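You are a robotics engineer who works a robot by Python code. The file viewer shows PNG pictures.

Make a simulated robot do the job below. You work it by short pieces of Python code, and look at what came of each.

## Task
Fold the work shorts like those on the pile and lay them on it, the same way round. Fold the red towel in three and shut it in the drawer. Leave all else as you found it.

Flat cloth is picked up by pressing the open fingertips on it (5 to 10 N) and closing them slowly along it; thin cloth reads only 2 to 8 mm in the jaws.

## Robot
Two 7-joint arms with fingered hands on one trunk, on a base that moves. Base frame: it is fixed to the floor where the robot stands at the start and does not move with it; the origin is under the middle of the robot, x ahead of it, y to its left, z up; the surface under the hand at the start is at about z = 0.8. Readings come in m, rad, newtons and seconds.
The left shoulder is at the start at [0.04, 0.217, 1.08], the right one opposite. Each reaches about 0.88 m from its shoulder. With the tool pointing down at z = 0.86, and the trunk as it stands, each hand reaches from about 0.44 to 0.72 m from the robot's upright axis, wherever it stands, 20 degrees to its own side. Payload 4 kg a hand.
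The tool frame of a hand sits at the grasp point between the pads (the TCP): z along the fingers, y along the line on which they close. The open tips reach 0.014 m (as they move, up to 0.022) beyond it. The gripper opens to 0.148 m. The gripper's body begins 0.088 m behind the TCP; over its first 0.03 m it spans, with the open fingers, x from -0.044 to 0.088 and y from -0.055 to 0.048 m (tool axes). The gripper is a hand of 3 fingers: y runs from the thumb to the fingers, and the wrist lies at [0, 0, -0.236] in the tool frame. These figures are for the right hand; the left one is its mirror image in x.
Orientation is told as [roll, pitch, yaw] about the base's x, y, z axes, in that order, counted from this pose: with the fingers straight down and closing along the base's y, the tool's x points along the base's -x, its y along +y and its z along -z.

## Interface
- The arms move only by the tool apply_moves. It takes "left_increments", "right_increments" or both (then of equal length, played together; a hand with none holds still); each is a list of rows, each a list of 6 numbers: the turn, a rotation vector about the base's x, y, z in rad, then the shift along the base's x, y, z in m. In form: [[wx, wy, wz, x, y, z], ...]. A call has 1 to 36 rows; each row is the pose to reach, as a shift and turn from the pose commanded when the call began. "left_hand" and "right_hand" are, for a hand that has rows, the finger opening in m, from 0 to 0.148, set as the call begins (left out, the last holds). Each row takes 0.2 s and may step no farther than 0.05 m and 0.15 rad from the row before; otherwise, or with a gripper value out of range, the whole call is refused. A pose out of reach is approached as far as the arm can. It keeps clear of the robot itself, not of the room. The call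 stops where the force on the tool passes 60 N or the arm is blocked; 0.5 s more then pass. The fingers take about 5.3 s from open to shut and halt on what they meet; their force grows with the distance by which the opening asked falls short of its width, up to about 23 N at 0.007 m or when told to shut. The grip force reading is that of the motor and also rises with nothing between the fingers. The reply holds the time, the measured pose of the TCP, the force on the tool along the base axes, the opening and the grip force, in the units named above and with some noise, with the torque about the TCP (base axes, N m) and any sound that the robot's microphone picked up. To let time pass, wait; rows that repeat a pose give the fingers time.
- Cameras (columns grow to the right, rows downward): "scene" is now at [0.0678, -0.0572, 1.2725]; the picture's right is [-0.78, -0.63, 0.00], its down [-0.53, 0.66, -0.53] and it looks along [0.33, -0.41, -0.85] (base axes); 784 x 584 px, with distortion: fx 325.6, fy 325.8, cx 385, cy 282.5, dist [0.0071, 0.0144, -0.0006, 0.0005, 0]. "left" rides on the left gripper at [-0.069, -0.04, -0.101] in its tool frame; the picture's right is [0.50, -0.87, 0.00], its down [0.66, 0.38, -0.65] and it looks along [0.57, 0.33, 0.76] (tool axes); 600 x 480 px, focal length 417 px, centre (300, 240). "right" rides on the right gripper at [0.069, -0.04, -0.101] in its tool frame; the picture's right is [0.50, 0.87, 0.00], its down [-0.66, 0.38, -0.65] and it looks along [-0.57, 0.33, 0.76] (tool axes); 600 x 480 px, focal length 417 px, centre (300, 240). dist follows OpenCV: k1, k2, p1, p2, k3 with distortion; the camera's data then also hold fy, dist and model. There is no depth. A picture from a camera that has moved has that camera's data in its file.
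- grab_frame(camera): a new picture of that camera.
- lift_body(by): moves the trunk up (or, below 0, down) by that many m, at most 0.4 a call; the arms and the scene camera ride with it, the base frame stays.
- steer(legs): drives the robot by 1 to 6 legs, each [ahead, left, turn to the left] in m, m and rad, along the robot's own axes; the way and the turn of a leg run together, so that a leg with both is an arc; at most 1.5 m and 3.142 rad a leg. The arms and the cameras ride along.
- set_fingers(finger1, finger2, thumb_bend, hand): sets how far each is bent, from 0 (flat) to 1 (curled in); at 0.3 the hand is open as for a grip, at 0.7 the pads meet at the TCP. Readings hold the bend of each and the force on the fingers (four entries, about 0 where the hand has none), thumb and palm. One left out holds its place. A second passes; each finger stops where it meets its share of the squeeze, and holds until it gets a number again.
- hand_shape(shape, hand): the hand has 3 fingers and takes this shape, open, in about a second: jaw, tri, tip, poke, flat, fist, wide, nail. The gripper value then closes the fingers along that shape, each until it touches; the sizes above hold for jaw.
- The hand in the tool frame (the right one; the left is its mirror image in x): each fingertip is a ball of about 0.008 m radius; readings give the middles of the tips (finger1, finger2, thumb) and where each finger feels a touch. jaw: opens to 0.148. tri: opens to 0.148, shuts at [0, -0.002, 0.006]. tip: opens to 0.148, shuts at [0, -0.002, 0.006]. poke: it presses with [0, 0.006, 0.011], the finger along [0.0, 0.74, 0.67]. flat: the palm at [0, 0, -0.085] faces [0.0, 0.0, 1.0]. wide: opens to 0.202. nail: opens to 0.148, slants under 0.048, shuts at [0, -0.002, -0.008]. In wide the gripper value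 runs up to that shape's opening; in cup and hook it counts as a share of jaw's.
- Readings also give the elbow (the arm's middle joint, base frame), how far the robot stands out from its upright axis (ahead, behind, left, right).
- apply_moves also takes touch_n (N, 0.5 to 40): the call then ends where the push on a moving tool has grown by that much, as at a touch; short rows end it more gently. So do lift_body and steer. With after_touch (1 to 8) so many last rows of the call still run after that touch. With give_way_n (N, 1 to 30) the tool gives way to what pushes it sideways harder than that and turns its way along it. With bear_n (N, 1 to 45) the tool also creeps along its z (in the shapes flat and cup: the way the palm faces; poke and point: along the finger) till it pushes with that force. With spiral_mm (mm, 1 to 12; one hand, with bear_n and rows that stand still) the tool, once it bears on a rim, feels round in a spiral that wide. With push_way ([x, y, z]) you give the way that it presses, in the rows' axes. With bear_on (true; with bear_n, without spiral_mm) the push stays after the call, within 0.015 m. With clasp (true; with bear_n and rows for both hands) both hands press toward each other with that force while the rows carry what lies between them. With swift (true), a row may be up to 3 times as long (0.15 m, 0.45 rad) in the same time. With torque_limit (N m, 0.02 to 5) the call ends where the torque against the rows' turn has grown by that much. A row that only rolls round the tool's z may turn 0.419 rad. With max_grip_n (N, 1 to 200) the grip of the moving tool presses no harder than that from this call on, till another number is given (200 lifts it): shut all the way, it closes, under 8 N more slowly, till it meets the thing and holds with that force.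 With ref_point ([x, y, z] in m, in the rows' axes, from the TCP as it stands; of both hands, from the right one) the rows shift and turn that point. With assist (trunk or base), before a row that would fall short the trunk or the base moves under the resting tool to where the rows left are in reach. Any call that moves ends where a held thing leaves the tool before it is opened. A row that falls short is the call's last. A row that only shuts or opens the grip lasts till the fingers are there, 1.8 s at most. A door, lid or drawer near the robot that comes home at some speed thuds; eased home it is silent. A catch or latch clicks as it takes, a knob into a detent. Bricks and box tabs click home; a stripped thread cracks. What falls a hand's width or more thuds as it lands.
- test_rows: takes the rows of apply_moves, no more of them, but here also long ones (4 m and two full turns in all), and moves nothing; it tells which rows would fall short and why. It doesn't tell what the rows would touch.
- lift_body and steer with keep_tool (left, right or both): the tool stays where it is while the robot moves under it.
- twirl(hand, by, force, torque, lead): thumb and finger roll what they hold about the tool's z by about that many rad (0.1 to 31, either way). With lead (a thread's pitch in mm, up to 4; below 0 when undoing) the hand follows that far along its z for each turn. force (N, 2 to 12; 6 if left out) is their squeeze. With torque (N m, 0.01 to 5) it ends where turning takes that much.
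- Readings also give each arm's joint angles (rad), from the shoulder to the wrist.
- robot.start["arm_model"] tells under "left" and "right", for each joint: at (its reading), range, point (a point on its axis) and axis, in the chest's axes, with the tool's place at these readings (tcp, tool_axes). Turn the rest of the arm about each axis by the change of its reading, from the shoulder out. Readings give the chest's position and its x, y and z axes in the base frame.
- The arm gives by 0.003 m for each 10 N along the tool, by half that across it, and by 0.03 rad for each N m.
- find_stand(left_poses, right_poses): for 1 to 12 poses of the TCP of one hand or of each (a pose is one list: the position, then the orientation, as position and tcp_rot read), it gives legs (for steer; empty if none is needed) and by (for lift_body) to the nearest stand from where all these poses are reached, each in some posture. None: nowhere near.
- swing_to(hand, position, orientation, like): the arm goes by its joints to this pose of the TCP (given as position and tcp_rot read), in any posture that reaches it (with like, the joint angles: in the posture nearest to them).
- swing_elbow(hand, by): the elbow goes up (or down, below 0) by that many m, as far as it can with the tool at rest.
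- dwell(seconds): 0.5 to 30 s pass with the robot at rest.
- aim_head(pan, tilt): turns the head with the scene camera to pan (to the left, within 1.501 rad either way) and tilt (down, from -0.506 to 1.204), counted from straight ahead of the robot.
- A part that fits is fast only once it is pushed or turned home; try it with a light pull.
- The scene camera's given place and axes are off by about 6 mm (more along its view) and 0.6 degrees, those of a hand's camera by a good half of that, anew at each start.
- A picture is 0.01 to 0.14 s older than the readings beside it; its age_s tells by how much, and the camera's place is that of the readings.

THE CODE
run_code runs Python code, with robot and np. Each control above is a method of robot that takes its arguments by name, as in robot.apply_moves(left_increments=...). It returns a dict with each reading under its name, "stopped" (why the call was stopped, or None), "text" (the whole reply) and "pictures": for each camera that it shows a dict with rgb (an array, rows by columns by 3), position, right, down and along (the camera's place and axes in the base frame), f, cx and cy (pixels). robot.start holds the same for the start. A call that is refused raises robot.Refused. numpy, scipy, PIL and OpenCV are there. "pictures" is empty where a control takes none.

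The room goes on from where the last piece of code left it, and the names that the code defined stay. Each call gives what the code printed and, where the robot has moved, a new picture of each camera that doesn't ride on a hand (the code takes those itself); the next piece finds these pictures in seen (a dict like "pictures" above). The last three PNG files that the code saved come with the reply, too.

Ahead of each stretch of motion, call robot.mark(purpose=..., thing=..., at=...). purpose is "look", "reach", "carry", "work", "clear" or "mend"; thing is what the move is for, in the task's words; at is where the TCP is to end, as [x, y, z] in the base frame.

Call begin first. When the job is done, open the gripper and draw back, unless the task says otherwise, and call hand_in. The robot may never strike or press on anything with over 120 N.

Request:
begin()

```text
The code runs in /workdir/runs/start0.
t: 0.0
left_position: [0.4506, -0.0433, 0.8451]
left_tcp_rot: [0.0, 0.002, 0.002]
left_force: [0.0, 0.0, 0.0]
left_wrist_torque: [0.0, 0.0, 0.0]
left_width: 0.148
left_grasp_force: 0.1
left_shape: jaw
left_bend: [0.3, 0.3, 0.3]
left_finger forces: [0.1, 0.1, 0.0, 0.0, 0.0, 0.0]
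left_fingertips: [[-0.0709, 0.0412, 0.0055], [0.0716, 0.042, 0.0064], [-0.0005, -0.0819, 0.0059]]
left_joint angles: [1.693, 0.12, -1.73, 1.655, -1.981, 1.7, -0.569]
left_elbow: [0.404, 0.231, 1.12]
right_position: [0.3435, -0.3932, 0.8211]
right_tcp_rot: [0.002, 0.0, 0.0]
right_force: [0.0, -0.1, 0.0]
right_wrist_torque: [0.0, 0.0, 0.0]
right_width: 0.148
right_grasp_force: 0.0
right_shape: jaw
right_bend: [0.3, 0.3, 0.3]
right_finger forces: [0.0, 0.0, 0.0, 0.0, 0.1, 0.0]
right_fingertips: [[0.0711, 0.0408, 0.0062], [-0.0709, 0.0405, 0.0055], [0.0001, -0.0825, 0.0067]]
right_joint angles: [-0.546, 2.173, 0.049, 2.215, -1.696, 0.963, 2.096]
right_elbow: [0.174, -0.517, 1.243]
trunk travel left (down, up): [-0.25, 0.256]
robot x, y, heading: [-0.0032, -0.0015, 0.0]
stands out: [0.54, 0.28, 0.29, 0.6]
chest position: [0.0022, -0.0011, 1.0811]
chest axes: [[1.0, 0.0, -0.002], [0.0, 1.0, 0.001], [0.002, -0.001, 1.0]]
head pan, tilt: [-0.89, 1.014]
at 0 s; pictures: scene
```

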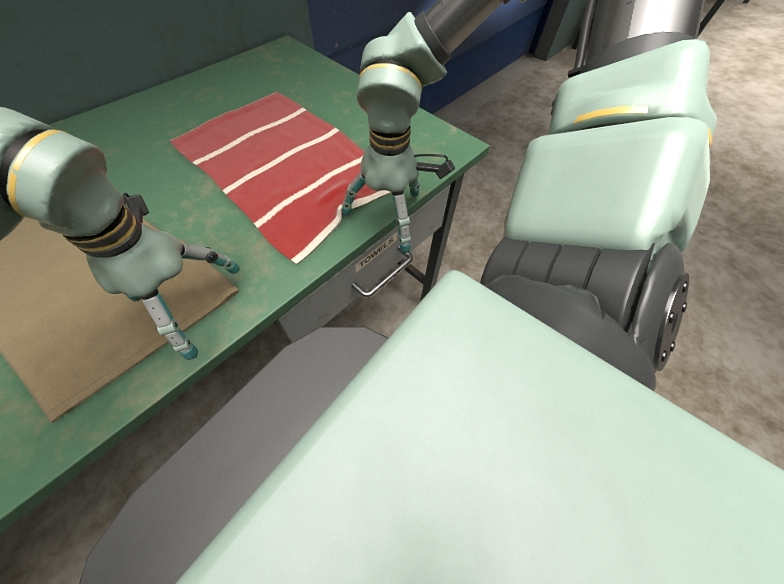

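```python
import json, os
from PIL import Image
print(robot.start.keys())
for k,v in robot.start.items():
    if k not in ('pictures','text'): print(k, v)
print({k:{kk:(vv if kk!='rgb' else vv.shape) for kk,vv in v.items()} for k,v in robot.start['pictures'].items()})
for c in ['left','right']:
    r=robot.grab_frame(camera=c)
    p=r['pictures'][c]
    Image.fromarray(p['rgb']).save(f'{c}0.png')
    print({kk:(vv if kk!='rgb' else vv.shape) for kk,vv in p.items()})
print(dir(robot))
```

```text
dict_keys(['stopped', 'text', 't', 'left_position', 'left_tcp_rot', 'left_force', 'left_wrist_torque', 'left_width', 'left_grasp_force', 'left_shape', 'left_bend', 'left_finger forces', 'left_fingertips', 'left_joint angles', 'left_elbow', 'right_position', 'right_tcp_rot', 'right_force', 'right_wrist_torque', 'right_width', 'right_grasp_force', 'right_shape', 'right_bend', 'right_finger forces', 'right_fingertips', 'right_joint angles', 'right_elbow', 'trunk travel left (down, up)', 'robot x, y, heading', 'stands out', 'chest position', 'chest axes', 'head pan, tilt', 'pictures', 'arm_model'])
stopped None
t 0.0
left_position [0.4506, -0.0433, 0.8451]
left_tcp_rot [0.0, 0.002, 0.002]
left_force [0.0, 0.0, 0.0]
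left_wrist_torque [0.0, 0.0, 0.0]
left_width 0.148
left_grasp_force 0.1
left_shape jaw
left_bend [0.3, 0.3, 0.3]
left_finger forces [0.1, 0.1, 0.0, 0.0, 0.0, 0.0]
left_fingertips [[-0.0709, 0.0412, 0.0055], [0.0716, 0.042, 0.0064], [-0.0005, -0.0819, 0.0059]]
left_joint angles [1.693, 0.12, -1.73, 1.655, -1.981, 1.7, -0.569]
left_elbow [0.404, 0.231, 1.12]
right_position [0.3435, -0.3932, 0.8211]
right_tcp_rot [0.002, 0.0, 0.0]
right_force [0.0, -0.1, 0.0]
right_wrist_torque [0.0, 0.0, 0.0]
right_width 0.148
right_grasp_force 0.0
right_shape jaw
right_bend [0.3, 0.3, 0.3]
right_finger forces [0.0, 0.0, 0.0, 0.0, 0.1, 0.0]
right_fingertips [[0.0711, 0.0408, 0.0062], [-0.0709, 0.0405, 0.0055], [0.0001, -0.0825, 0.0067]]
right_joint angles [-0.546, 2.173, 0.049, 2.215, -1.696, 0.963, 2.096]
right_elbow [0.174, -0.517, 1.243]
trunk travel left (down, up) [-0.25, 0.256]
robot x, y, heading [-0.0032, -0.0015, 0.0]
stands out [0.54, 0.28, 0.29, 0.6]
chest position [0.0022, -0.0011, 1.0811]
chest axes [[1.0, 0.0, -0.002], [0.0, 1.0, 0.001], [0.002, -0.001, 1.0]]
head pan, tilt [-0.89, 1.014]
arm_model {'left': {'at': [1.69227, 0.12025, -1.72927, 1.6551, -1.98008, 1.70047, -0.56915], 'range': [[-1.15192, 2.96706], [-0.40143, 2.56563], [-2.56563, 2.56563], [0.03491, 2.51327], [-2.86234, 2.86234], [-2.86234, 2.86234], [-3.00197, 3.00197]], 'point': [[0.0378, 0.1475, -0.0008], [0.0378, 0.2177, -0.0008], [0.1458, 0.2308, 0.0126], [0.4018, 0.232, 0.0396], [0.4364, 0.1454, 0.0295], [0.4465, -0.041, 0.001], [0.4467, -0.0412, -0.054]], 'axis': [[0.0, -1.0, 0.001], [-0.1233, 0.001, 0.9924], [-0.9852, -0.1201, -0.1222], [0.1029, 0.1556, -0.9824], [-0.0536, 0.9871, 0.1507], [0.7268, 0.4696, 0.5013], [-0.0031, 0.0024, 1.0]], 'slides': [False, False, False, False, False, False, False], 'tcp':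 [0.4472, -0.0416, -0.2347], 'tool_axes': [[-1.0, -0.0023, -0.0031], [-0.0023, 1.0, -0.0024], [0.0031, -0.0024, -1.0]]}, 'right': {'at': [-0.54542, 2.17276, 0.04852, 2.21552, -1.69646, 0.96307, 2.09631], 'range': [[-1.15192, 2.96706], [-0.40143, 2.56563], [-2.56563, 2.56563], [0.03491, 2.51327], [-2.86234, 2.86234], [-2.86234, 2.86234], [-3.00197, 3.00197]], 'point': [[0.0378, -0.1453, -0.0005], [0.0378, -0.2154, -0.0004], [0.0699, -0.3057, 0.0528], [0.1711, -0.5155, 0.1624], [0.2405, -0.4889, 0.1052], [0.3395, -0.3913, -0.0227], [0.3396, -0.3914, -0.0777]], 'axis': [[0.0, -1.0, 0.001], [-0.8559, 0.0005, 0.5171], [0.2928, -0.8238, 0.4855], [0.3841, 0.5663, 0.7292], [0.524, 0.5166, -0.6772], [-0.4327, 0.7487, -0.5023], [0.0032, -0.0009, -1.0]], 'slides': [False, False, False, False, False, False, False], 'tcp': [0.3402, -0.3915, -0.2584], 'tool_axes': [[-1.0, 0.0001, -0.0032], [0.0001, 1.0, -0.0009], [0.0032, -0.0009, -1.0]]}}
{'scene': {'position': array([ 0.0678, -0.0572,  1.2725]), 'right': array([-0.7774, -0.629 ,  0.0009]), 'down': array([-0.5348,  0.6602, -0.5273]), 'along': array([ 0.3311, -0.4104, -0.8497]), 'f': 325.6, 'cx': 385.0, 'cy': 282.5, 'fy': 325.8, 'dist': array([ 0.0071,  0.0144, -0.0006,  0.0005,  0.    ]), 'model': 'radial', 'age_s': 0.038, 'rgb': (584, 784, 3)}, 'right': {'position': array([ 0.2746, -0.4329,  0.9212]), 'right': array([-0.4999,  0.8661,  0.0016]), 'down': array([0.6567, 0.3779, 0.6527]), 'along': array([ 0.5646,  0.3273, -0.7577]), 'f': 416.6, 'cx': 300.0, 'cy': 240.0, 'age_s': 0.043, 'rgb': (480, 600, 3)}, 'left': {'position': array([ 0.5196, -0.0831,  0.9458]), 'right': array([-0.4979, -0.8673,  0.0017]), 'down': array([-0.6547,  0.3772,  0.6551]), 'along': array([-0.5687,  0.325 , -0.7556]), 'f': 416.6, 'cx': 300.0, 'cy': 240.0, 'age_s':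 0.032, 'rgb': (480, 600, 3)}}
{'position': array([ 0.5196, -0.0831,  0.9458]), 'right': array([-0.4979, -0.8673,  0.0017]), 'down': array([-0.6547,  0.3772,  0.6551]), 'along': array([-0.5687,  0.325 , -0.7556]), 'f': 416.6, 'cx': 300.0, 'cy': 240.0, 'age_s': 0.032, 'rgb': (480, 600, 3)}
{'position': array([ 0.2746, -0.4329,  0.9212]), 'right': array([-0.4999,  0.8661,  0.0016]), 'down': array([0.6567, 0.3779, 0.6527]), 'along': array([ 0.5646,  0.3273, -0.7577]), 'f': 416.6, 'cx': 300.0, 'cy': 240.0, 'age_s': 0.043, 'rgb': (480, 600, 3)}
['Refused', '__class__', '__delattr__', '__dict__', '__dir__', '__doc__', '__eq__', '__firstlineno__', '__format__', '__ge__', '__getattr__', '__getattribute__', '__getstate__', '__gt__', '__hash__', '__init__', '__init_subclass__', '__le__', '__lt__', '__module__', '__ne__', '__new__', '__reduce__', '__reduce_ex__', '__repr__', '__setattr__', '__sizeof__', '__static_attributes__', '__str__', '__subclasshook__', '__weakref__', '_answer', '_n', 'start']
at 0 s; pictures: left0.png, right0.png
```

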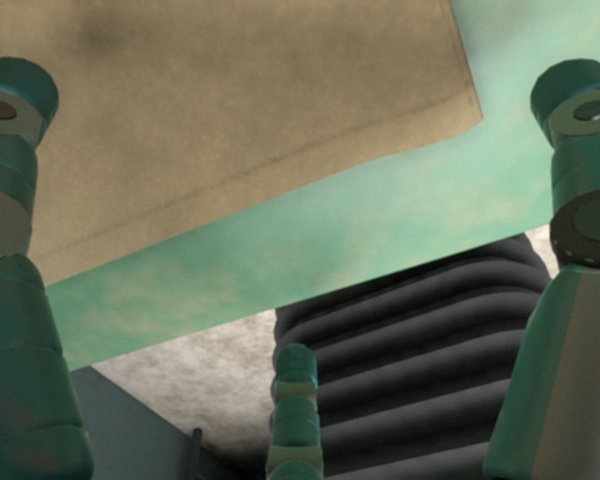

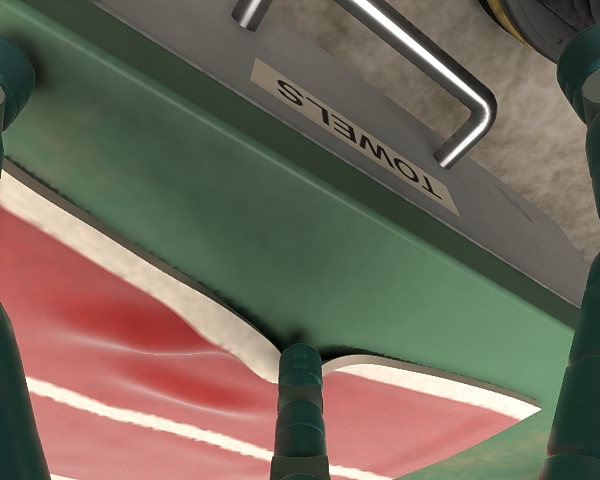

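```python
import cv2, pickle
from scipy.spatial.transform import Rotation as Rot
PICS={}
def keep(name,p):
    PICS[name]=p
    Image.fromarray(p['rgb']).save(name+'.png')
    return p
def grab(cam,name=None):
    r=robot.grab_frame(camera=cam)
    p=r['pictures'][cam]
    if name: keep(name,p)
    return p
PICS['s0']=robot.start['pictures']['scene']
robot.mark(purpose='look',thing='work shorts and the pile',at=[0.4506,-0.0433,0.8451])
r=robot.aim_head(pan=0.25,tilt=0.85)
print(r['text'])
p=grab('scene'); PICS['s1']=p
print({kk:(vv if kk!='rgb' else vv.shape) for kk,vv in p.items()})
```

```text
t: 1.8
left_position: [0.4509, -0.0434, 0.8453]
left_tcp_rot: [0.0, 0.002, 0.002]
left_force: [-0.1, -0.1, -0.2]
left_wrist_torque: [0.01, -0.02, 0.0]
left_width: 0.148
left_grasp_force: 0.0
left_shape: jaw
left_bend: [0.3, 0.3, 0.3]
left_finger forces: [0.0, 0.1, 0.0, 0.0, 0.1, 0.0]
left_fingertips: [[-0.0709, 0.0412, 0.0055], [0.0716, 0.042, 0.0064], [-0.0005, -0.0819, 0.0059]]
left_joint angles: [1.693, 0.119, -1.73, 1.651, -1.979, 1.702, -0.572]
left_elbow: [0.404, 0.23, 1.12]
right_position: [0.3435, -0.3931, 0.821]
right_tcp_rot: [0.002, 0.002, 0.0]
right_force: [0.1, -0.4, -0.2]
right_wrist_torque: [0.06, 0.02, -0.01]
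right_width: 0.148
right_grasp_force: 0.0
right_shape: jaw
right_bend: [0.3, 0.3, 0.3]
right_finger forces: [0.1, 0.0, 0.0, 0.1, 0.0, 0.0]
right_fingertips: [[0.0711, 0.0408, 0.0062], [-0.0709, 0.0405, 0.0055], [0.0001, -0.0825, 0.0067]]
right_joint angles: [-0.546, 2.173, 0.049, 2.215, -1.695, 0.963, 2.093]
right_elbow: [0.174, -0.517, 1.242]
trunk travel left (down, up): [-0.25, 0.256]
robot x, y, heading: [-0.0032, -0.0015, 0.0]
stands out: [0.55, 0.28, 0.29, 0.6]
chest position: [0.0021, -0.001, 1.0811]
chest axes: [[1.0, 0.0, -0.002], [0.0, 1.0, 0.0009], [0.002, -0.0009, 1.0]]
head pan, tilt: [0.251, 0.85]
{'position': array([0.102 , 0.0192, 1.2851]), 'right': array([ 0.2482, -0.9687, -0.0014]), 'down': array([-0.7285, -0.1857, -0.6594]), 'along': array([ 0.6385,  0.1646, -0.7518]), 'f': 325.6, 'cx': 385.0, 'cy': 282.5, 'fy': 325.8, 'dist': array([ 0.0071,  0.0144, -0.0006,  0.0005,  0.    ]), 'model': 'radial', 'age_s': 0.027, 'rgb': (584, 784, 3)}
at 2 s; pictures: scene
```

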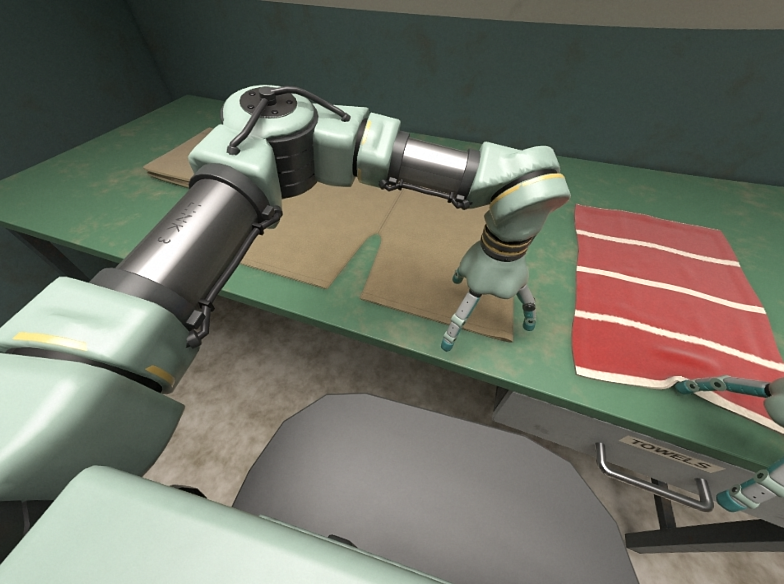

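```python
def camK(p):
    return np.array([[p['f'],0,p['cx']],[0,p.get('fy',p['f']),p['cy']],[0,0,1.]]), np.array(p.get('dist',np.zeros(5)),float)
def camR(p): return np.array([p['right'],p['down'],p['along']],float)
def proj(p,P):
    P=np.atleast_2d(np.array(P,float))
    K,d=camK(p); Q=(P-p['position'])@camR(p).T
    z=Q[:,2].copy(); z[z<1e-3]=1e-3
    x=Q[:,0]/z;y=Q[:,1]/z;r2=x*x+y*y
    k1,k2,p1,p2,k3=d
    f=1+k1*r2+k2*r2**2+k3*r2**3
    xd=x*f+2*p1*x*y+p2*(r2+2*x*x); yd=y*f+p1*(r2+2*y*y)+2*p2*x*y
    uv=np.stack([K[0,0]*xd+K[0,2],K[1,1]*yd+K[1,2]],1)
    uv[Q[:,2]<1e-3]=-1e4
    return uv
def ray(p,uv):
    K,d=camK(p)
    n=cv2.undistortPoints(np.array(uv,float).reshape(-1,1,2),K,d).reshape(-1,2)
    D=np.c_[n,np.ones(len(n))]@camR(p)
    return D/np.linalg.norm(D,axis=1,keepdims=True)
def onz(p,uv,z):
    D=ray(p,uv); t=(z-p['position'][2])/D[:,2]
    return p['position']+D*t[:,None]
def tri(obs):
    A=np.zeros((3,3));b=np.zeros(3)
    for p,uv in obs:
        d=ray(p,[uv])[0];M=np.eye(3)-np.outer(d,d);A+=M;b+=M@p['position']
    X=np.linalg.solve(A,b)
    return X,[np.round(proj(p,X)[0]-uv,1) for p,uv in obs]
def topdown(p,z=0.8,xr=(0.2,1.1),yr=(-0.9,1.0),res=0.0015,grid=0.1,name=None):
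    xs=np.arange(xr[1],xr[0],-res);ys=np.arange(yr[1],yr[0],-res)
    X,Y=np.meshgrid(xs,ys,indexing='ij')
    uv=proj(p,np.c_[X.ravel(),Y.ravel(),np.full(X.size,z)]).astype(np.float32)
    im=cv2.remap(p['rgb'],uv[:,0].reshape(X.shape),uv[:,1].reshape(X.shape),cv2.INTER_CUBIC)
    im=np.ascontiguousarray(im)
    if grid:
        ov=im.copy()
        for x in np.arange(np.ceil(xr[0]/grid)*grid,xr[1],grid):
            r=int(round((xr[1]-x)/res));cv2.line(ov,(0,r),(im.shape[1],r),(255,255,0),1)
        for y in np.arange(np.ceil(yr[0]/grid)*grid,yr[1],grid):
            c=int(round((yr[1]-y)/res));cv2.line(ov,(c,0),(c,im.shape[0]),(255,255,0),1)
        im=cv2.addWeighted(ov,0.3,im,0.7,0)
        for x in np.arange(np.ceil(xr[0]/grid)*grid,xr[1],grid):
            r=int(round((xr[1]-x)/res));cv2.putText(im,f'{x:.2f}',(2,r-2),0,0.4,(255,255,0),1)
        for y in np.arange(np.ceil(yr[0]/grid)*grid,yr[1],grid):
            c=int(round((yr[1]-y)/res));cv2.putText(im,f'{y:.2f}',(c+2,12),0,0.4,(255,255,0),1)
    if name: Image.fromarray(im).save(name+'.png')
    return im
def crop(p,x0,y0,x1,y1,s=4,name='crop'):
    im=cv2.resize(p['rgb'][y0:y1,x0:x1],None,fx=s,fy=s,interpolation=cv2.INTER_CUBIC)
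    Image.fromarray(im).save(name+'.png'); return im
topdown(PICS['s1'],name='td1');topdown(PICS['s0'],name='td0')
```

```text
at 2 s; pictures: td1.png, td0.png
```

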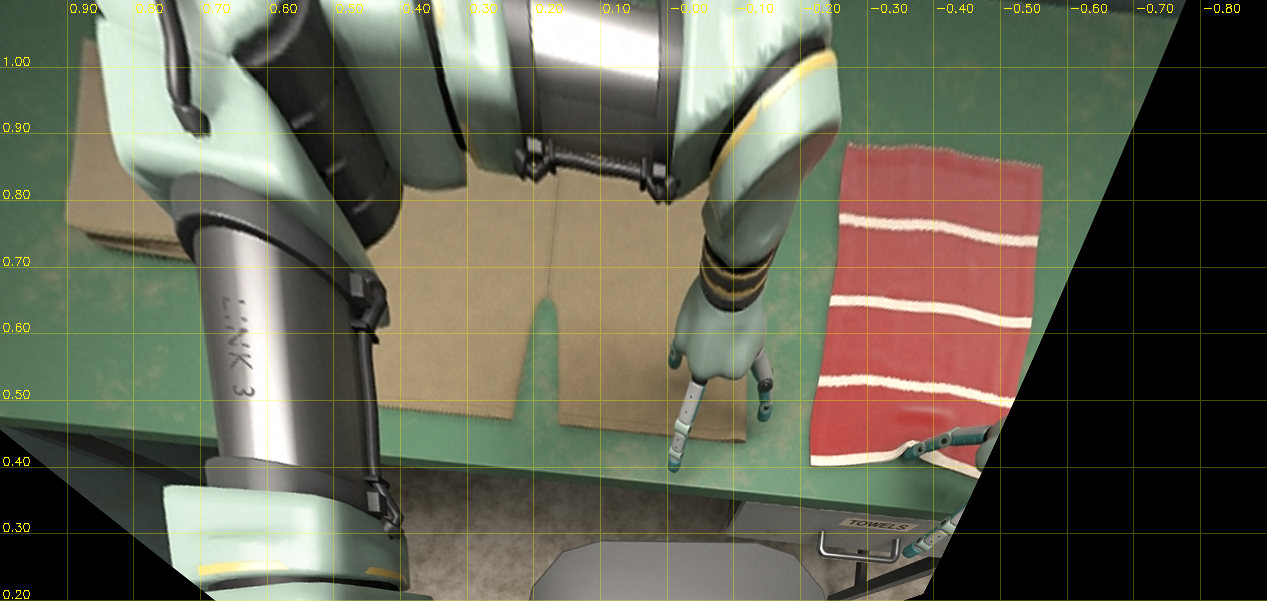

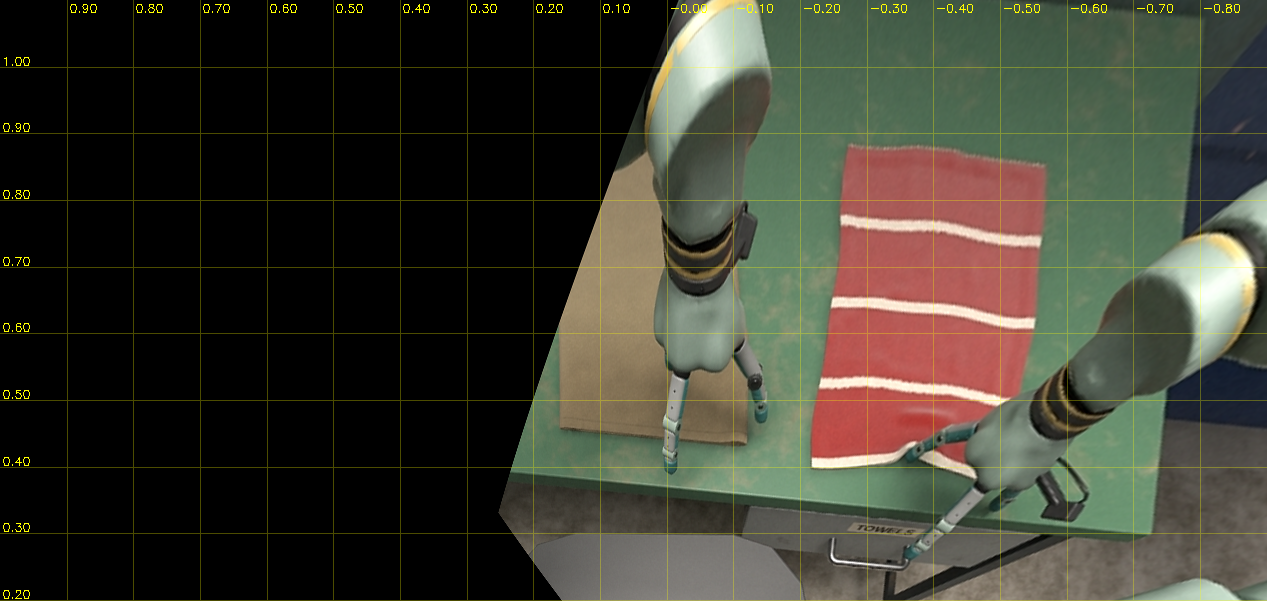

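```python
from scipy.spatial.transform import Slerp
R0=np.diag([-1.,1,-1])
ST={'r':r}
def upd(r):
    ST['r']=r; return r
def pose(h):
    r=ST['r']; return np.array(r[h+'_position'],float), Rot.from_euler('xyz',r[h+'_tcp_rot'])
def rpy(*a): return Rot.from_euler('xyz',np.radians(a))
def show(r=None):
    r=r or ST['r']
    print('t',r['t'],'stopped',r['stopped'],'base',r['robot x, y, heading'],'chest',r['chest position'])
    for h in ('left','right'):
        print(' ',h,r[h+'_position'],np.round(np.degrees(r[h+'_tcp_rot']),1),'F',r[h+'_force'],'w',r[h+'_width'],'g',r[h+'_grasp_force'],'ff',r[h+'_finger forces'],'q',r[h+'_joint angles'],'el',r[h+'_elbow'])
def dense(p0,q0,wps,smooth=True,M=400):
    """dense path through waypoints [(p,q)], corners rounded by a pchip spline"""
    from scipy.interpolate import PchipInterpolator
    P=[np.array(p0,float)];Q=[q0]
    for p,q in wps:
        P.append(np.array(p,float));Q.append(q if q is not None else Q[-1])
    d=[0]
    for i in range(1,len(P)):
        d.append(d[-1]+max(np.linalg.norm(P[i]-P[i-1])/0.05,(Q[i]*Q[i-1].inv()).magnitude()/0.15,1e-4))
    d=np.array(d);P=np.array(P)
    sl=Slerp(d,Rot.concatenate(Q))
    f=PchipInterpolator(d,P) if (smooth and len(P)>2) else (lambda s:np.stack([np.interp(s,d,P[:,k]) for k in range(3)],-1))
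    return f,sl,d[-1]
def mkrows(h,wps,n=None,speed=0.8,smooth=True,start=None,ease=True):
    p0,q0=start or pose(h)
    f,sl,L=dense(p0,q0,wps,smooth)
    auto=n is None
    if auto: n=max(1,int(np.ceil(L/speed)))
    while True:
        u=np.arange(1,n+1)/n
        if ease and n>3: u=0.75*u+0.25*(0.5-0.5*np.cos(np.pi*u))
        s=np.clip(u*L,0,L)
        P=f(s);Q=sl(s)
        PP=np.vstack([p0,P]);QQ=Rot.concatenate([q0,Q])
        ok=np.linalg.norm(np.diff(PP,axis=0),axis=1).max()<0.049 and (QQ[1:]*QQ[:-1].inv()).magnitude().max()<0.146
        if ok or not auto: break
        n+=1
    return np.c_[(Q*q0.inv()).as_rotvec(),P-p0].round(5).tolist()
def plan(left=None,right=None,n=None,speed=0.8,**k):
    d={h:w for h,w in (('left',left),('right',right)) if w is not None}
    if n is None: n=max(len(mkrows(h,w,None,speed,**k)) for h,w in d.items())
    return {h+'_increments':mkrows(h,w,n,speed,**k) for h,w in d.items()}
def test(**k):
    r=robot.test_rows(**plan(**k)); print(r['text']); return r
def go(left=None,right=None,n=None,speed=0.8,smooth=True,quiet=False,**k):
    r=upd(robot.apply_moves(**plan(left,right,n,speed,smooth=smooth),**k))
    if not quiet: show(r)
    return r
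test(left=[([0.45,0.05,0.93],None),([0.42,0.3,0.97],None),([0.27,0.55,0.97],rpy(0,0,0))],right=[([0.335,-0.393,0.90],None),([0.30,-0.45,0.97],None)])
for uv0,uv1 in [((322,327),(480,416)),]:
    pass
for z in (0.2,0.25,0.3,0.35):
    print(z,onz(PICS['s1'],[(326,394),(366,394),(460,416),(520,435),(570,463),(607,512),(280,425),(232,505)],z).round(3)[:,:2].tolist())
```

```text
every row is in reach
left fingertips at the last pose, as now bent (base frame): [[0.34, 0.592, 0.964], [0.198, 0.592, 0.963], [0.269, 0.469, 0.964]]
right fingertips at the last pose, as now bent (base frame): [[0.228, -0.408, 0.964], [0.37, -0.408, 0.964], [0.299, -0.531, 0.964]]
0.2 [[0.484, 0.326], [0.518, 0.194], [0.524, -0.123], [0.513, -0.31], [0.47, -0.45], [0.372, -0.53], [0.353, 0.432], [0.129, 0.463]]
0.25 [[0.467, 0.312], [0.499, 0.186], [0.505, -0.116], [0.494, -0.295], [0.453, -0.429], [0.359, -0.505], [0.342, 0.413], [0.128, 0.443]]
0.3 [[0.449, 0.298], [0.48, 0.178], [0.485, -0.11], [0.475, -0.28], [0.436, -0.407], [0.347, -0.479], [0.33, 0.394], [0.127, 0.422]]
0.35 [[0.432, 0.284], [0.461, 0.17], [0.466, -0.103], [0.456, -0.264], [0.419, -0.385], [0.334, -0.454], [0.319, 0.375], [0.126, 0.402]]
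at 2 s; pictures: scene
```

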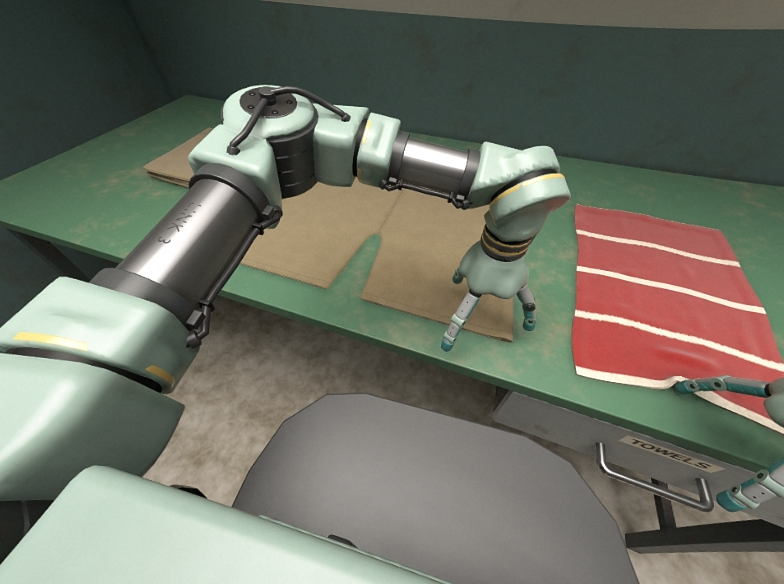

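```python
robot.mark(purpose='look',thing='work shorts and the pile',at=[0.27,0.55,0.95])
r=go(left=[([0.45,0.05,0.92],None),([0.42,0.3,0.95],None),([0.27,0.55,0.95],rpy(0,0,0))],right=[([0.335,-0.393,0.89],None),([0.31,-0.42,0.95],None)])
print(r['stands out'], r['pictures'].keys())
p=grab('scene'); PICS['s2']=p
topdown(p,name='td2',xr=(0.3,1.25));
```

```text
t 6.4 stopped None base [-0.0032, -0.0015, 0.0] chest [0.0011, 0.0003, 1.081]
  left [0.2696, 0.5508, 0.9499] [0.  0.1 0.1] F [-0.2, -0.3, 0.0] w 0.148 g 0.0 ff [0.1, 0.1, 0.1, 0.1, 0.0, 0.0] q [2.26, 1.728, -1.787, 1.944, -2.719, 2.787, -2.55] el [0.022, 0.582, 1.058]
  right [0.3093, -0.4193, 0.9501] [0.  0.1 0. ] F [0.1, -0.2, 0.2] w 0.148 g 0.1 ff [0.1, 0.0, 0.0, 0.1, 0.1, 0.0] q [0.002, 2.227, -0.152, 2.204, -1.438, 1.292, 1.67] el [0.069, -0.509, 1.299]
[0.39, 0.28, 0.65, 0.59] dict_keys([])
at 6 s; pictures: scene, td2.png
```

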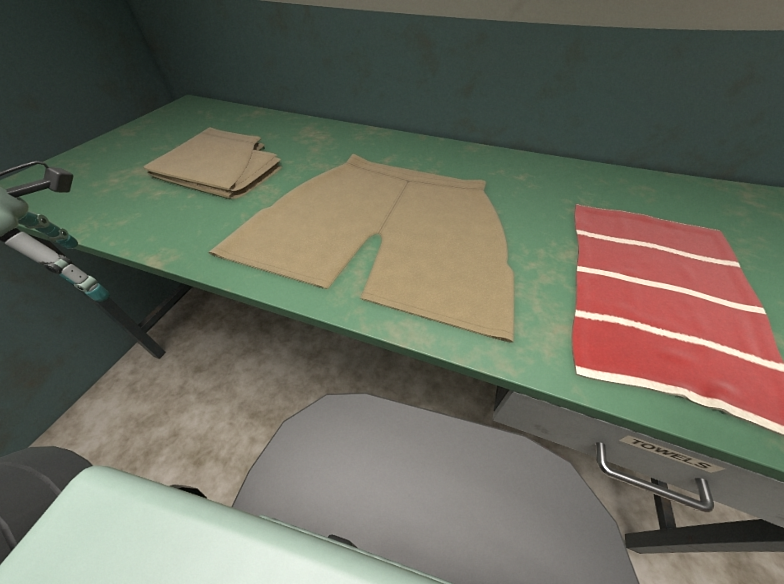

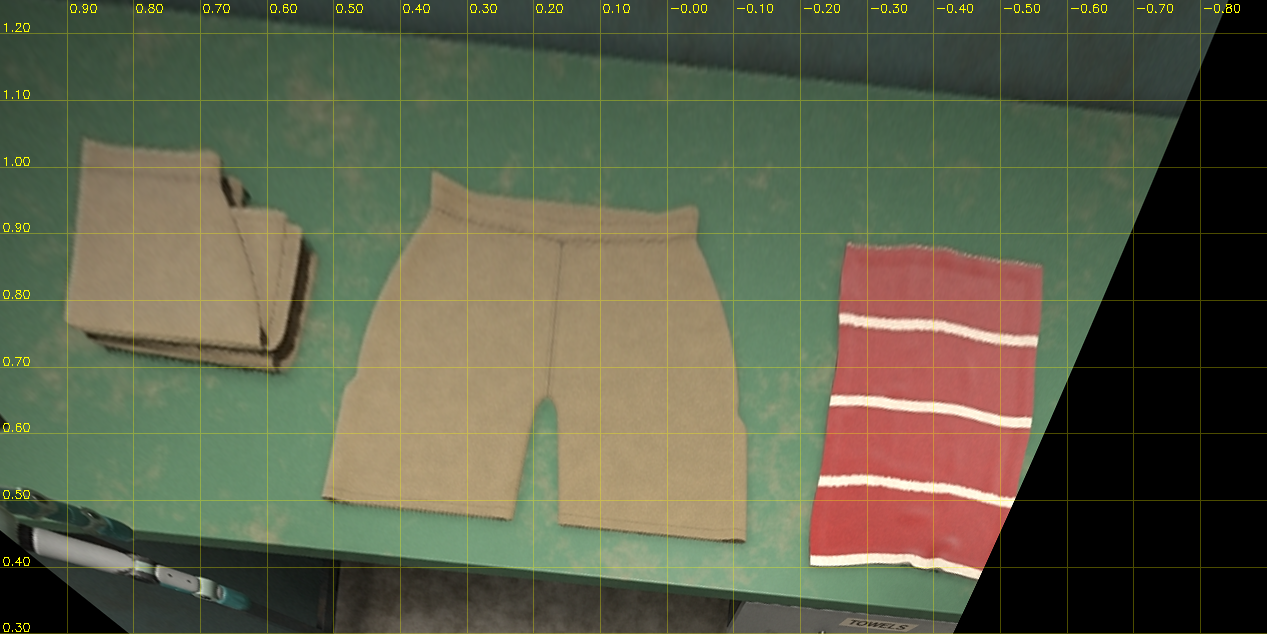

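```python
ims=[grab('scene')['rgb'].astype(np.float32) for i in range(6)]
p=dict(PICS['s2']);p['rgb']=np.clip(np.mean(ims,0),0,255).astype(np.uint8);PICS['s2a']=p
crop(p,135,115,295,210,s=8,name='pile1')
crop(p,195,140,535,355,s=4,name='shorts1');
```

```text
at 6 s; pictures: pile1.png, shorts1.png
```

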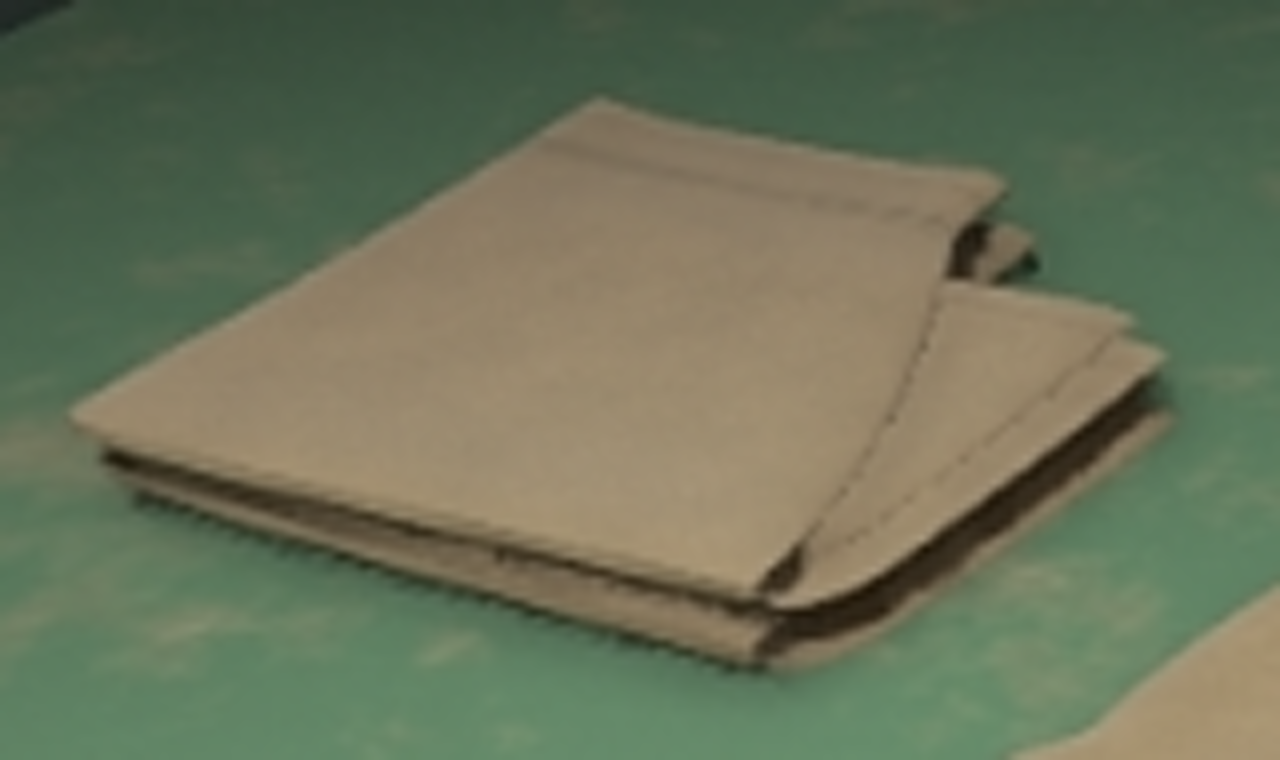

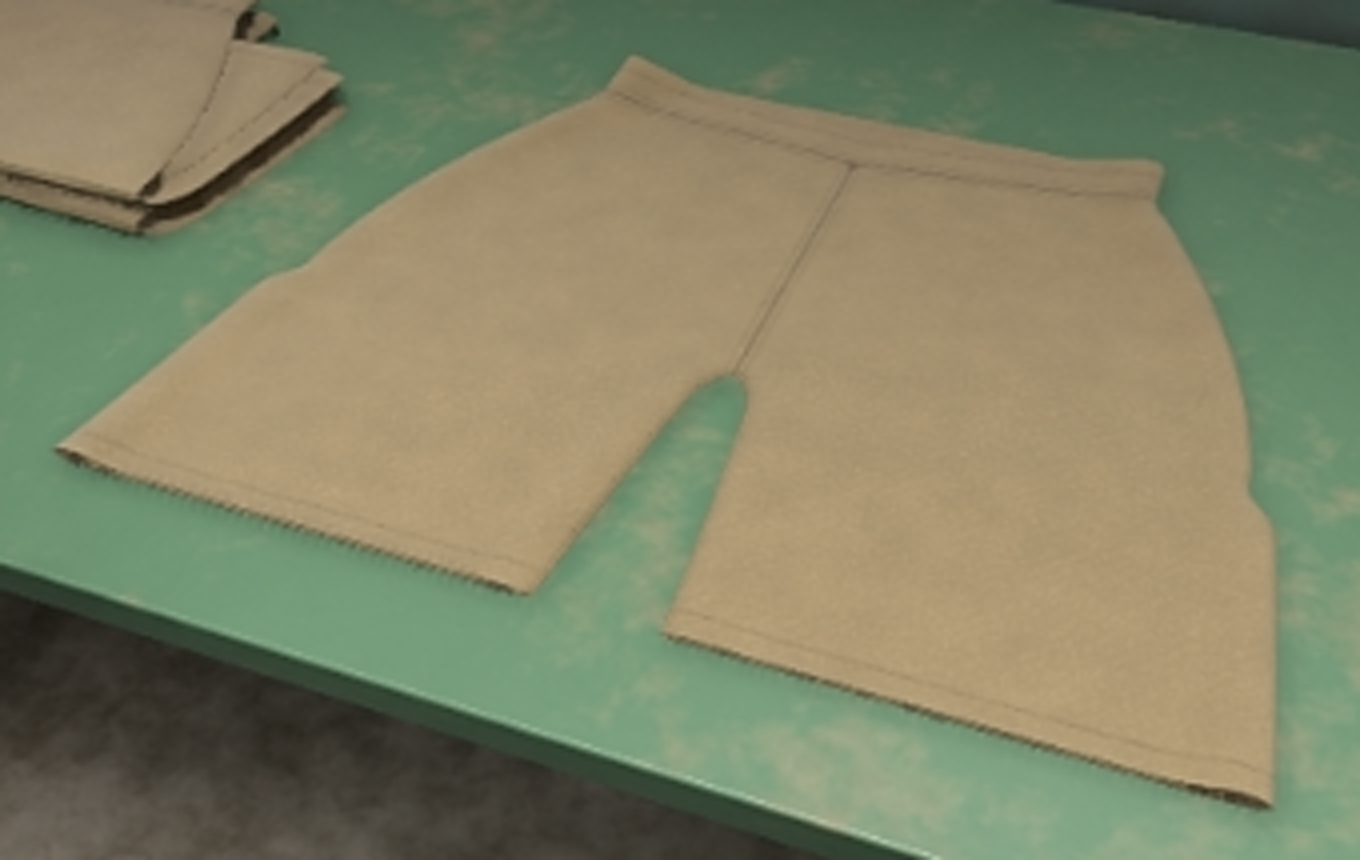

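```python
pl=robot.start['pictures']['left']; pr=robot.start['pictures']['right']; s2=PICS['s2a']
print('hem corner',tri([(pl,(482,119)),(s2,(513.3,341))]))
print('towel near left',tri([(PICS['s0'],(294,263)),(s2,(577,374))]))
for z in (0.8,):
    E=onz(s2,[(80,246),(195,281),(450,366),(620,418),(780,466)],z);print(E.round(3))
def cr(x,y,x0,y0,s): return (x0+(x+0.5)/s-0.5,y0+(y+0.5)/s-0.5)
S={'hemLo':(55,449),'hemLi':(530,594),'hemRi':(664,633),'hemRo':(1274,806),'crotch':(735,374),'wbC':(850,166),'wL':(632,56),'wR':(1162,162),'wbL':(603,92),'wbR':(1155,203),'notchL':(290,272),'notchR':(1255,503)}
for k,v in S.items(): print(k,onz(s2,[cr(*v,195,140,4)],0.806)[0].round(3))
Pp={'nl':(70,413),'fl':(600,98),'fr':(1005,178),'nr':(760,590),'hem':(1135,320),'hem2':(1165,355),'bot_nl':(135,500),'bot_nr':(765,668),'bot_fr':(1175,420)}
for k,v in Pp.items(): print(k,[onz(s2,[cr(*v,135,115,8)],z)[0].round(3)[:2].tolist() for z in (0.8,0.82,0.84,0.86)])
AM=robot.start['arm_model']
def fk(h,q):
    m=AM[h];R=np.eye(3);t=np.zeros(3);pts=[]
    for i in range(7):
        a=np.array(m['axis'][i]);a/=np.linalg.norm(a);p=np.array(m['point'][i])
        pts.append(R@p+t)
        Ri=Rot.from_rotvec(a*(q[i]-m['at'][i])).as_matrix()
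        t=R@(p-Ri@p)+t;R=R@Ri
    return R@np.array(m['tcp'])+t,R@np.array(m['tool_axes']).T,np.array(pts)
r=ST['r']
for h in ('left','right'):
    p,R,pts=fk(h,r[h+'_joint angles']);print(h,(p+r['chest position']).round(3),R.round(2),(pts+r['chest position']).round(3))
```

```text
hem corner (array([ 0.43236527, -0.11148939,  0.80914846]), [array([14.7, -4.1]), array([-3. , -0.5])])
towel near left (array([ 0.40058094, -0.21439868,  0.80290151]), [array([0. , 0.1]), array([ 0.1, -0.1])])
[[ 0.451  0.791  0.8  ]
 [ 0.424  0.493  0.8  ]
 [ 0.366 -0.02   0.8  ]
 [ 0.346 -0.266  0.8  ]
 [ 0.335 -0.442  0.8  ]]
hemLo [0.499 0.511 0.806]
hemLi [0.467 0.23  0.806]
hemRi [0.46  0.16  0.806]
hemRo [ 0.435 -0.117  0.806]
crotch [0.648 0.177 0.806]
wbC [0.875 0.158 0.806]
wL [0.981 0.346 0.806]
wR [ 0.931 -0.045  0.806]
wbL [0.926 0.35  0.806]
wbR [ 0.88  -0.043  0.806]
notchL [0.673 0.465 0.806]
notchR [ 0.616 -0.108  0.806]
nl [[0.768, 0.902], [0.741, 0.865], [0.713, 0.829], [0.686, 0.793]]
fl [[1.043, 0.873], [1.004, 0.838], [0.965, 0.803], [0.926, 0.768]]
fr [[1.021, 0.675], [0.983, 0.648], [0.945, 0.621], [0.907, 0.594]]
nr [[0.732, 0.607], [0.706, 0.583], [0.68, 0.559], [0.654, 0.535]]
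hem [[0.929, 0.571], [0.895, 0.548], [0.86, 0.525], [0.826, 0.503]]
hem2 [[0.908, 0.548], [0.874, 0.526], [0.841, 0.505], [0.808, 0.483]]
bot_nl [[0.726, 0.84], [0.7, 0.807], [0.674, 0.773], [0.649, 0.739]]
bot_nr [[0.693, 0.581], [0.669, 0.558], [0.644, 0.535], [0.62, 0.512]]
bot_fr [[0.866, 0.524], [0.835, 0.503], [0.803, 0.482], [0.772, 0.462]]
left [0.268 0.552 0.95 ] [[-1. -0.  0.]
 [-0.  1. -0.]
 [-0. -0. -1.]] [[0.039 0.148 1.08 ]
 [0.039 0.218 1.08 ]
 [0.026 0.326 1.069]
 [0.021 0.583 1.057]
 [0.104 0.593 1.099]
 [0.267 0.552 1.185]
 [0.268 0.552 1.13 ]]
right [ 0.308 -0.419  0.951] [[-1.  0.  0.]
 [ 0.  1. -0.]
 [-0. -0. -1.]] [[ 0.039 -0.145  1.08 ]
 [ 0.039 -0.215  1.081]
 [ 0.039 -0.302  1.148]
 [ 0.068 -0.507  1.3  ]
 [ 0.156 -0.493  1.273]
 [ 0.307 -0.419  1.187]
 [ 0.307 -0.419  1.132]]
at 6 s; pictures: none, as the robot has not moved
```

```python
TH=np.radians(-5.3)
U=np.array([np.cos(TH),np.sin(TH),0]);V=np.array([-np.sin(TH),np.cos(TH),0])
def W(u,v,z): return u*U+v*V+np.array([0,0,z])
def T(P): 
    P=np.array(P,float); return np.stack([P@U,P@V,P[...,2]],-1)
def td(p,z=0.8,ur=(0.3,1.1),vr=(-0.7,1.0),res=0.0013,grid=0.1,name=None,marks=()):
    q=dict(p);M=np.array([U,V,[0,0,1]])
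    for k in('position','right','down','along'): q[k]=M@p[k]
    im=topdown(q,z,ur,vr,res,grid)
    for m in marks:
        cv2.circle(im,(int(round((vr[1]-m[1])/res)),int(round((ur[1]-m[0])/res))),4,(0,0,255),1)
    if name: Image.fromarray(im).save(name+'.png')
    return im
ims=[]
for z in (0.86,0.90):
    a=topdown(PICS['s0'],z,(0.0,0.35),(-0.3,0.3),0.001,0.05);b=topdown(s2,z,(0.0,0.35),(-0.3,0.3),0.001,0.05)
    ims.append(np.hstack([a,b]))
Image.fromarray(np.vstack(ims)).save('col.png')
td(s2,0.805,name='td2t');
```

```text
at 6 s; pictures: col.png, td2t.png
```

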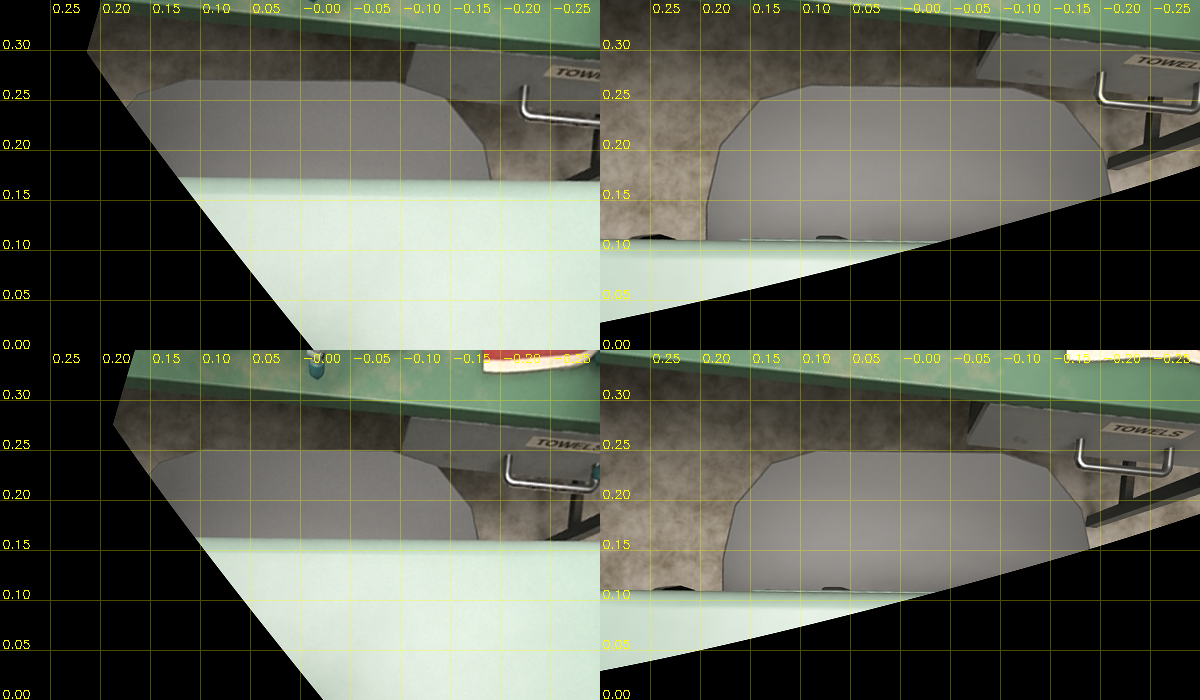

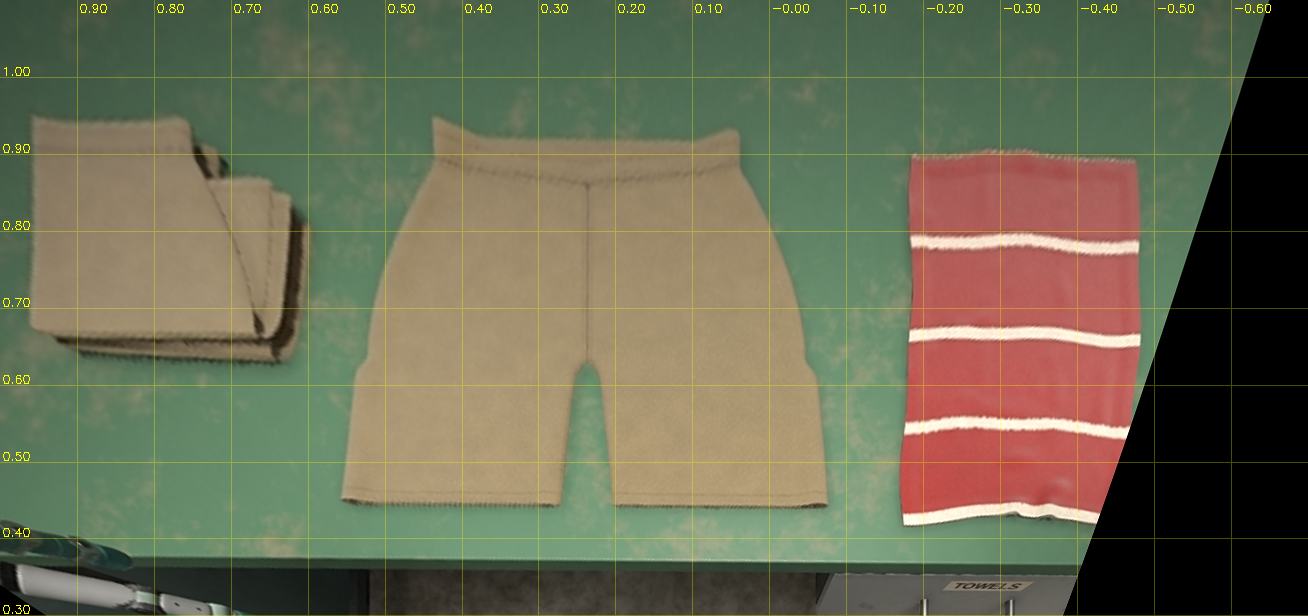

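```python
from scipy.optimize import least_squares
def TR(roll=0,pitch=0,yaw=0):
    """hand turned by yaw about z, then tilted about table u (roll) and table v (pitch); degrees, table frame"""
    return Rot.from_rotvec(V*np.radians(pitch))*Rot.from_rotvec(U*np.radians(roll))*Rot.from_euler('z',np.radians(yaw)+TH)
def ik(h,P,Q,stand,q0,chz=1.081):
    ua,va,th=stand;Rb=Rot.from_euler('z',np.radians(th)+TH);c=W(ua,va,chz)
    p=Rb.inv().apply(P-c);Rt=(Rb.inv()*Q).as_matrix()@R0
    rg=np.array(AM[h]['range']);q0=np.clip(q0,rg[:,0]+0.03,rg[:,1]-0.03)
    def f(q):
        a,R,_=fk(h,q)
        return np.r_[(a-p)*10,Rot.from_matrix(R@Rt.T).as_rotvec()*2,(q-q0)*0.01]
    s=least_squares(f,q0,bounds=(rg[:,0]+0.02,rg[:,1]-0.02))
    a,R,pts=fk(h,s.x)
    return s.x,np.linalg.norm(a-p),np.degrees(Rot.from_matrix(R@Rt.T).magnitude()),T(Rb.apply(pts)+c)
def chk(h,seq,q0=None,chz=1.081):
    q=np.array(q0 if q0 is not None else ST['r'][h+'_joint angles'])
    for (u,v,z),o,st in seq:
        q,e,a,pts=ik(h,W(u,v,z),TR(*o),st,q,chz)
        print(h,(u,v,z),o,'err %.3f %.1f'%(e,a),q.round(2),'elbow',pts[3].round(2),'wrist',pts[5].round(2))
    return q
S1=(0.088,0.31,50);S2=(0.088,-0.01,50)
chk('right',[((0.7,0.25,0.92),(0,0,0),S1),((0.85,0.425,0.82),(0,0,-28),S1),((0.85,0.39,0.90),(0,-5,-20),S1),((0.85,0.07,0.90),(0,-5,-20),S2),((0.85,0.05,0.83),(40,0,0),S2)])
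chk('left',[((0.3,0.7,0.92),(0,0,20),S1),((0.49,0.52,0.82),(0,0,0),S1),((0.49,0.44,0.98),(0,-10,0),S1),((0.49,0.12,0.98),(0,-10,0),S2),((0.49,-0.04,0.83),(0,-10,0),S2)])
print(T(onz(s2,[(188,96),(0,180),(0,222)],0.8)).round(2),T(onz(s2,[(160,356),(30,447)],0.0)).round(2))
grab('left','l1');
```

```text
right (0.7, 0.25, 0.92) (0, 0, 0) err 0.000 0.0 [-0.15  2.17 -0.23  1.89 -1.4   1.26  2.25] elbow [0.55 0.05 1.28] wrist [0.7  0.25 1.16]
right (0.85, 0.425, 0.82) (0, 0, -28) err 0.009 2.6 [-1.13  2.55  0.09  0.98 -0.7   1.13  2.32] elbow [0.62 0.29 1.18] wrist [0.83 0.42 1.06]
right (0.85, 0.39, 0.9) (0, -5, -20) err 0.000 0.0 [-0.93  2.53  0.01  1.06 -0.79  1.2   2.18] elbow [0.6  0.26 1.24] wrist [0.83 0.39 1.13]
right (0.85, 0.07, 0.9) (0, -5, -20) err 0.000 0.0 [-0.93  2.53  0.01  1.06 -0.79  1.2   2.18] elbow [ 0.6  -0.06  1.24] wrist [0.83 0.07 1.13]
right (0.85, 0.05, 0.83) (40, 0, 0) err 0.000 0.0 [-1.09  1.96  0.46  1.13 -0.53  0.97  1.42] elbow [ 0.63 -0.22  1.13] wrist [ 0.85 -0.1   1.01]
left (0.3, 0.7, 0.92) (0, 0, 20) err 0.000 0.0 [ 1.39  0.39 -1.06  1.92 -2.8   2.77 -1.83] elbow [0.08 0.82 1.03] wrist [0.3  0.7  1.16]
left (0.49, 0.52, 0.82) (0, 0, 0) err 0.000 0.0 [ 1.27 -0.27 -1.26  1.33 -2.84  2.36 -1.84] elbow [0.25 0.65 0.99] wrist [0.49 0.52 1.06]
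left (0.49, 0.44, 0.98) (0, -10, 0) err 0.000 0.0 [ 1.56 -0.38 -1.12  1.46 -2.75  2.48 -1.64] elbow [0.28 0.63 1.09] wrist [0.45 0.44 1.21]
left (0.49, 0.12, 0.98) (0, -10, 0) err 0.000 0.0 [ 1.56 -0.38 -1.12  1.46 -2.75  2.48 -1.64] elbow [0.28 0.31 1.09] wrist [0.45 0.12 1.21]
left (0.49, -0.04, 0.83) (0, -10, 0) err 0.045 14.5 [ 1.41 -0.38 -1.57  1.71 -2.37  1.59 -0.84] elbow [0.28 0.3  1.03] wrist [0.4  0.05 1.05]
[[1.15 1.22 0.8 ]
 [0.5  1.24 0.8 ]
 [0.38 1.06 0.8 ]] [[0.43 1.19 0.  ]
 [0.   1.34 0.  ]]
at 6 s; pictures: l1.png
```

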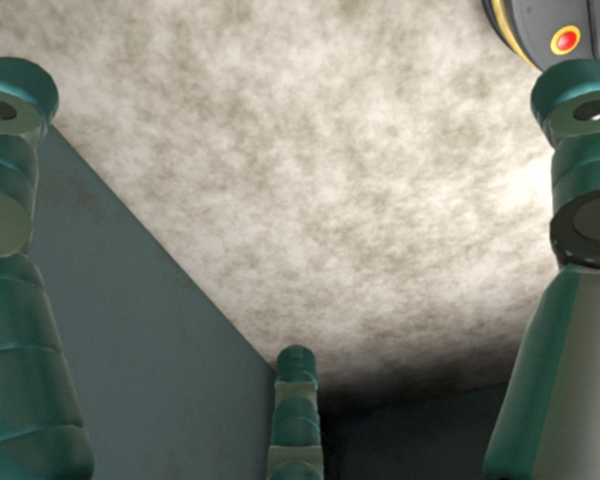

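```python
import time
COL=np.array([(0.255,0.10),(0.24,0.14),(0.2,0.18),(0.14,0.19),(0.255,-0.10),(0.24,-0.14),(0.2,-0.18),(0.14,-0.19)])
def umax(th,gap=0.018):
    t=np.radians(th); return 0.375-gap-(COL@np.array([np.cos(t),-np.sin(t)])).max()
for q4 in (0.04,0.3,0.5,0.7,0.9,1.1):
    q=np.array(AM['right']['at']);q[3]=q4;pts=fk('right',q)[2];print(q4,np.linalg.norm(pts[5]-pts[1]).round(3))
def P6(u,v,z,o): return list(W(u,v,z))+list(TR(*o).as_euler('xyz'))
def fs(L=None,R=None):
    k={}
    if L:k['left_poses']=[P6(*a) for a in L]
    if R:k['right_poses']=[P6(*a) for a in R]
    r=robot.find_stand(**k);print(r['text']);return r
r_=fs(L=[(0.49,0.52,0.82,(0,0,0))],R=[(0.85,0.425,0.82,(0,0,-28))])
r_=fs(L=[(0.49,-0.04,0.82,(0,0,0))],R=[(0.85,0.05,0.82,(35,-15,0))])
```

```text
0.04 0.644
0.3 0.645
0.5 0.638
0.7 0.625
0.9 0.606
1.1 0.581
legs: [[0.225, 0.45, 0.0], [0.0, 0.0, 0.524]]
by: -0.1
legs: [[0.225, 0.075, 0.0]]
by: -0.1
at 6 s; pictures: scene
```

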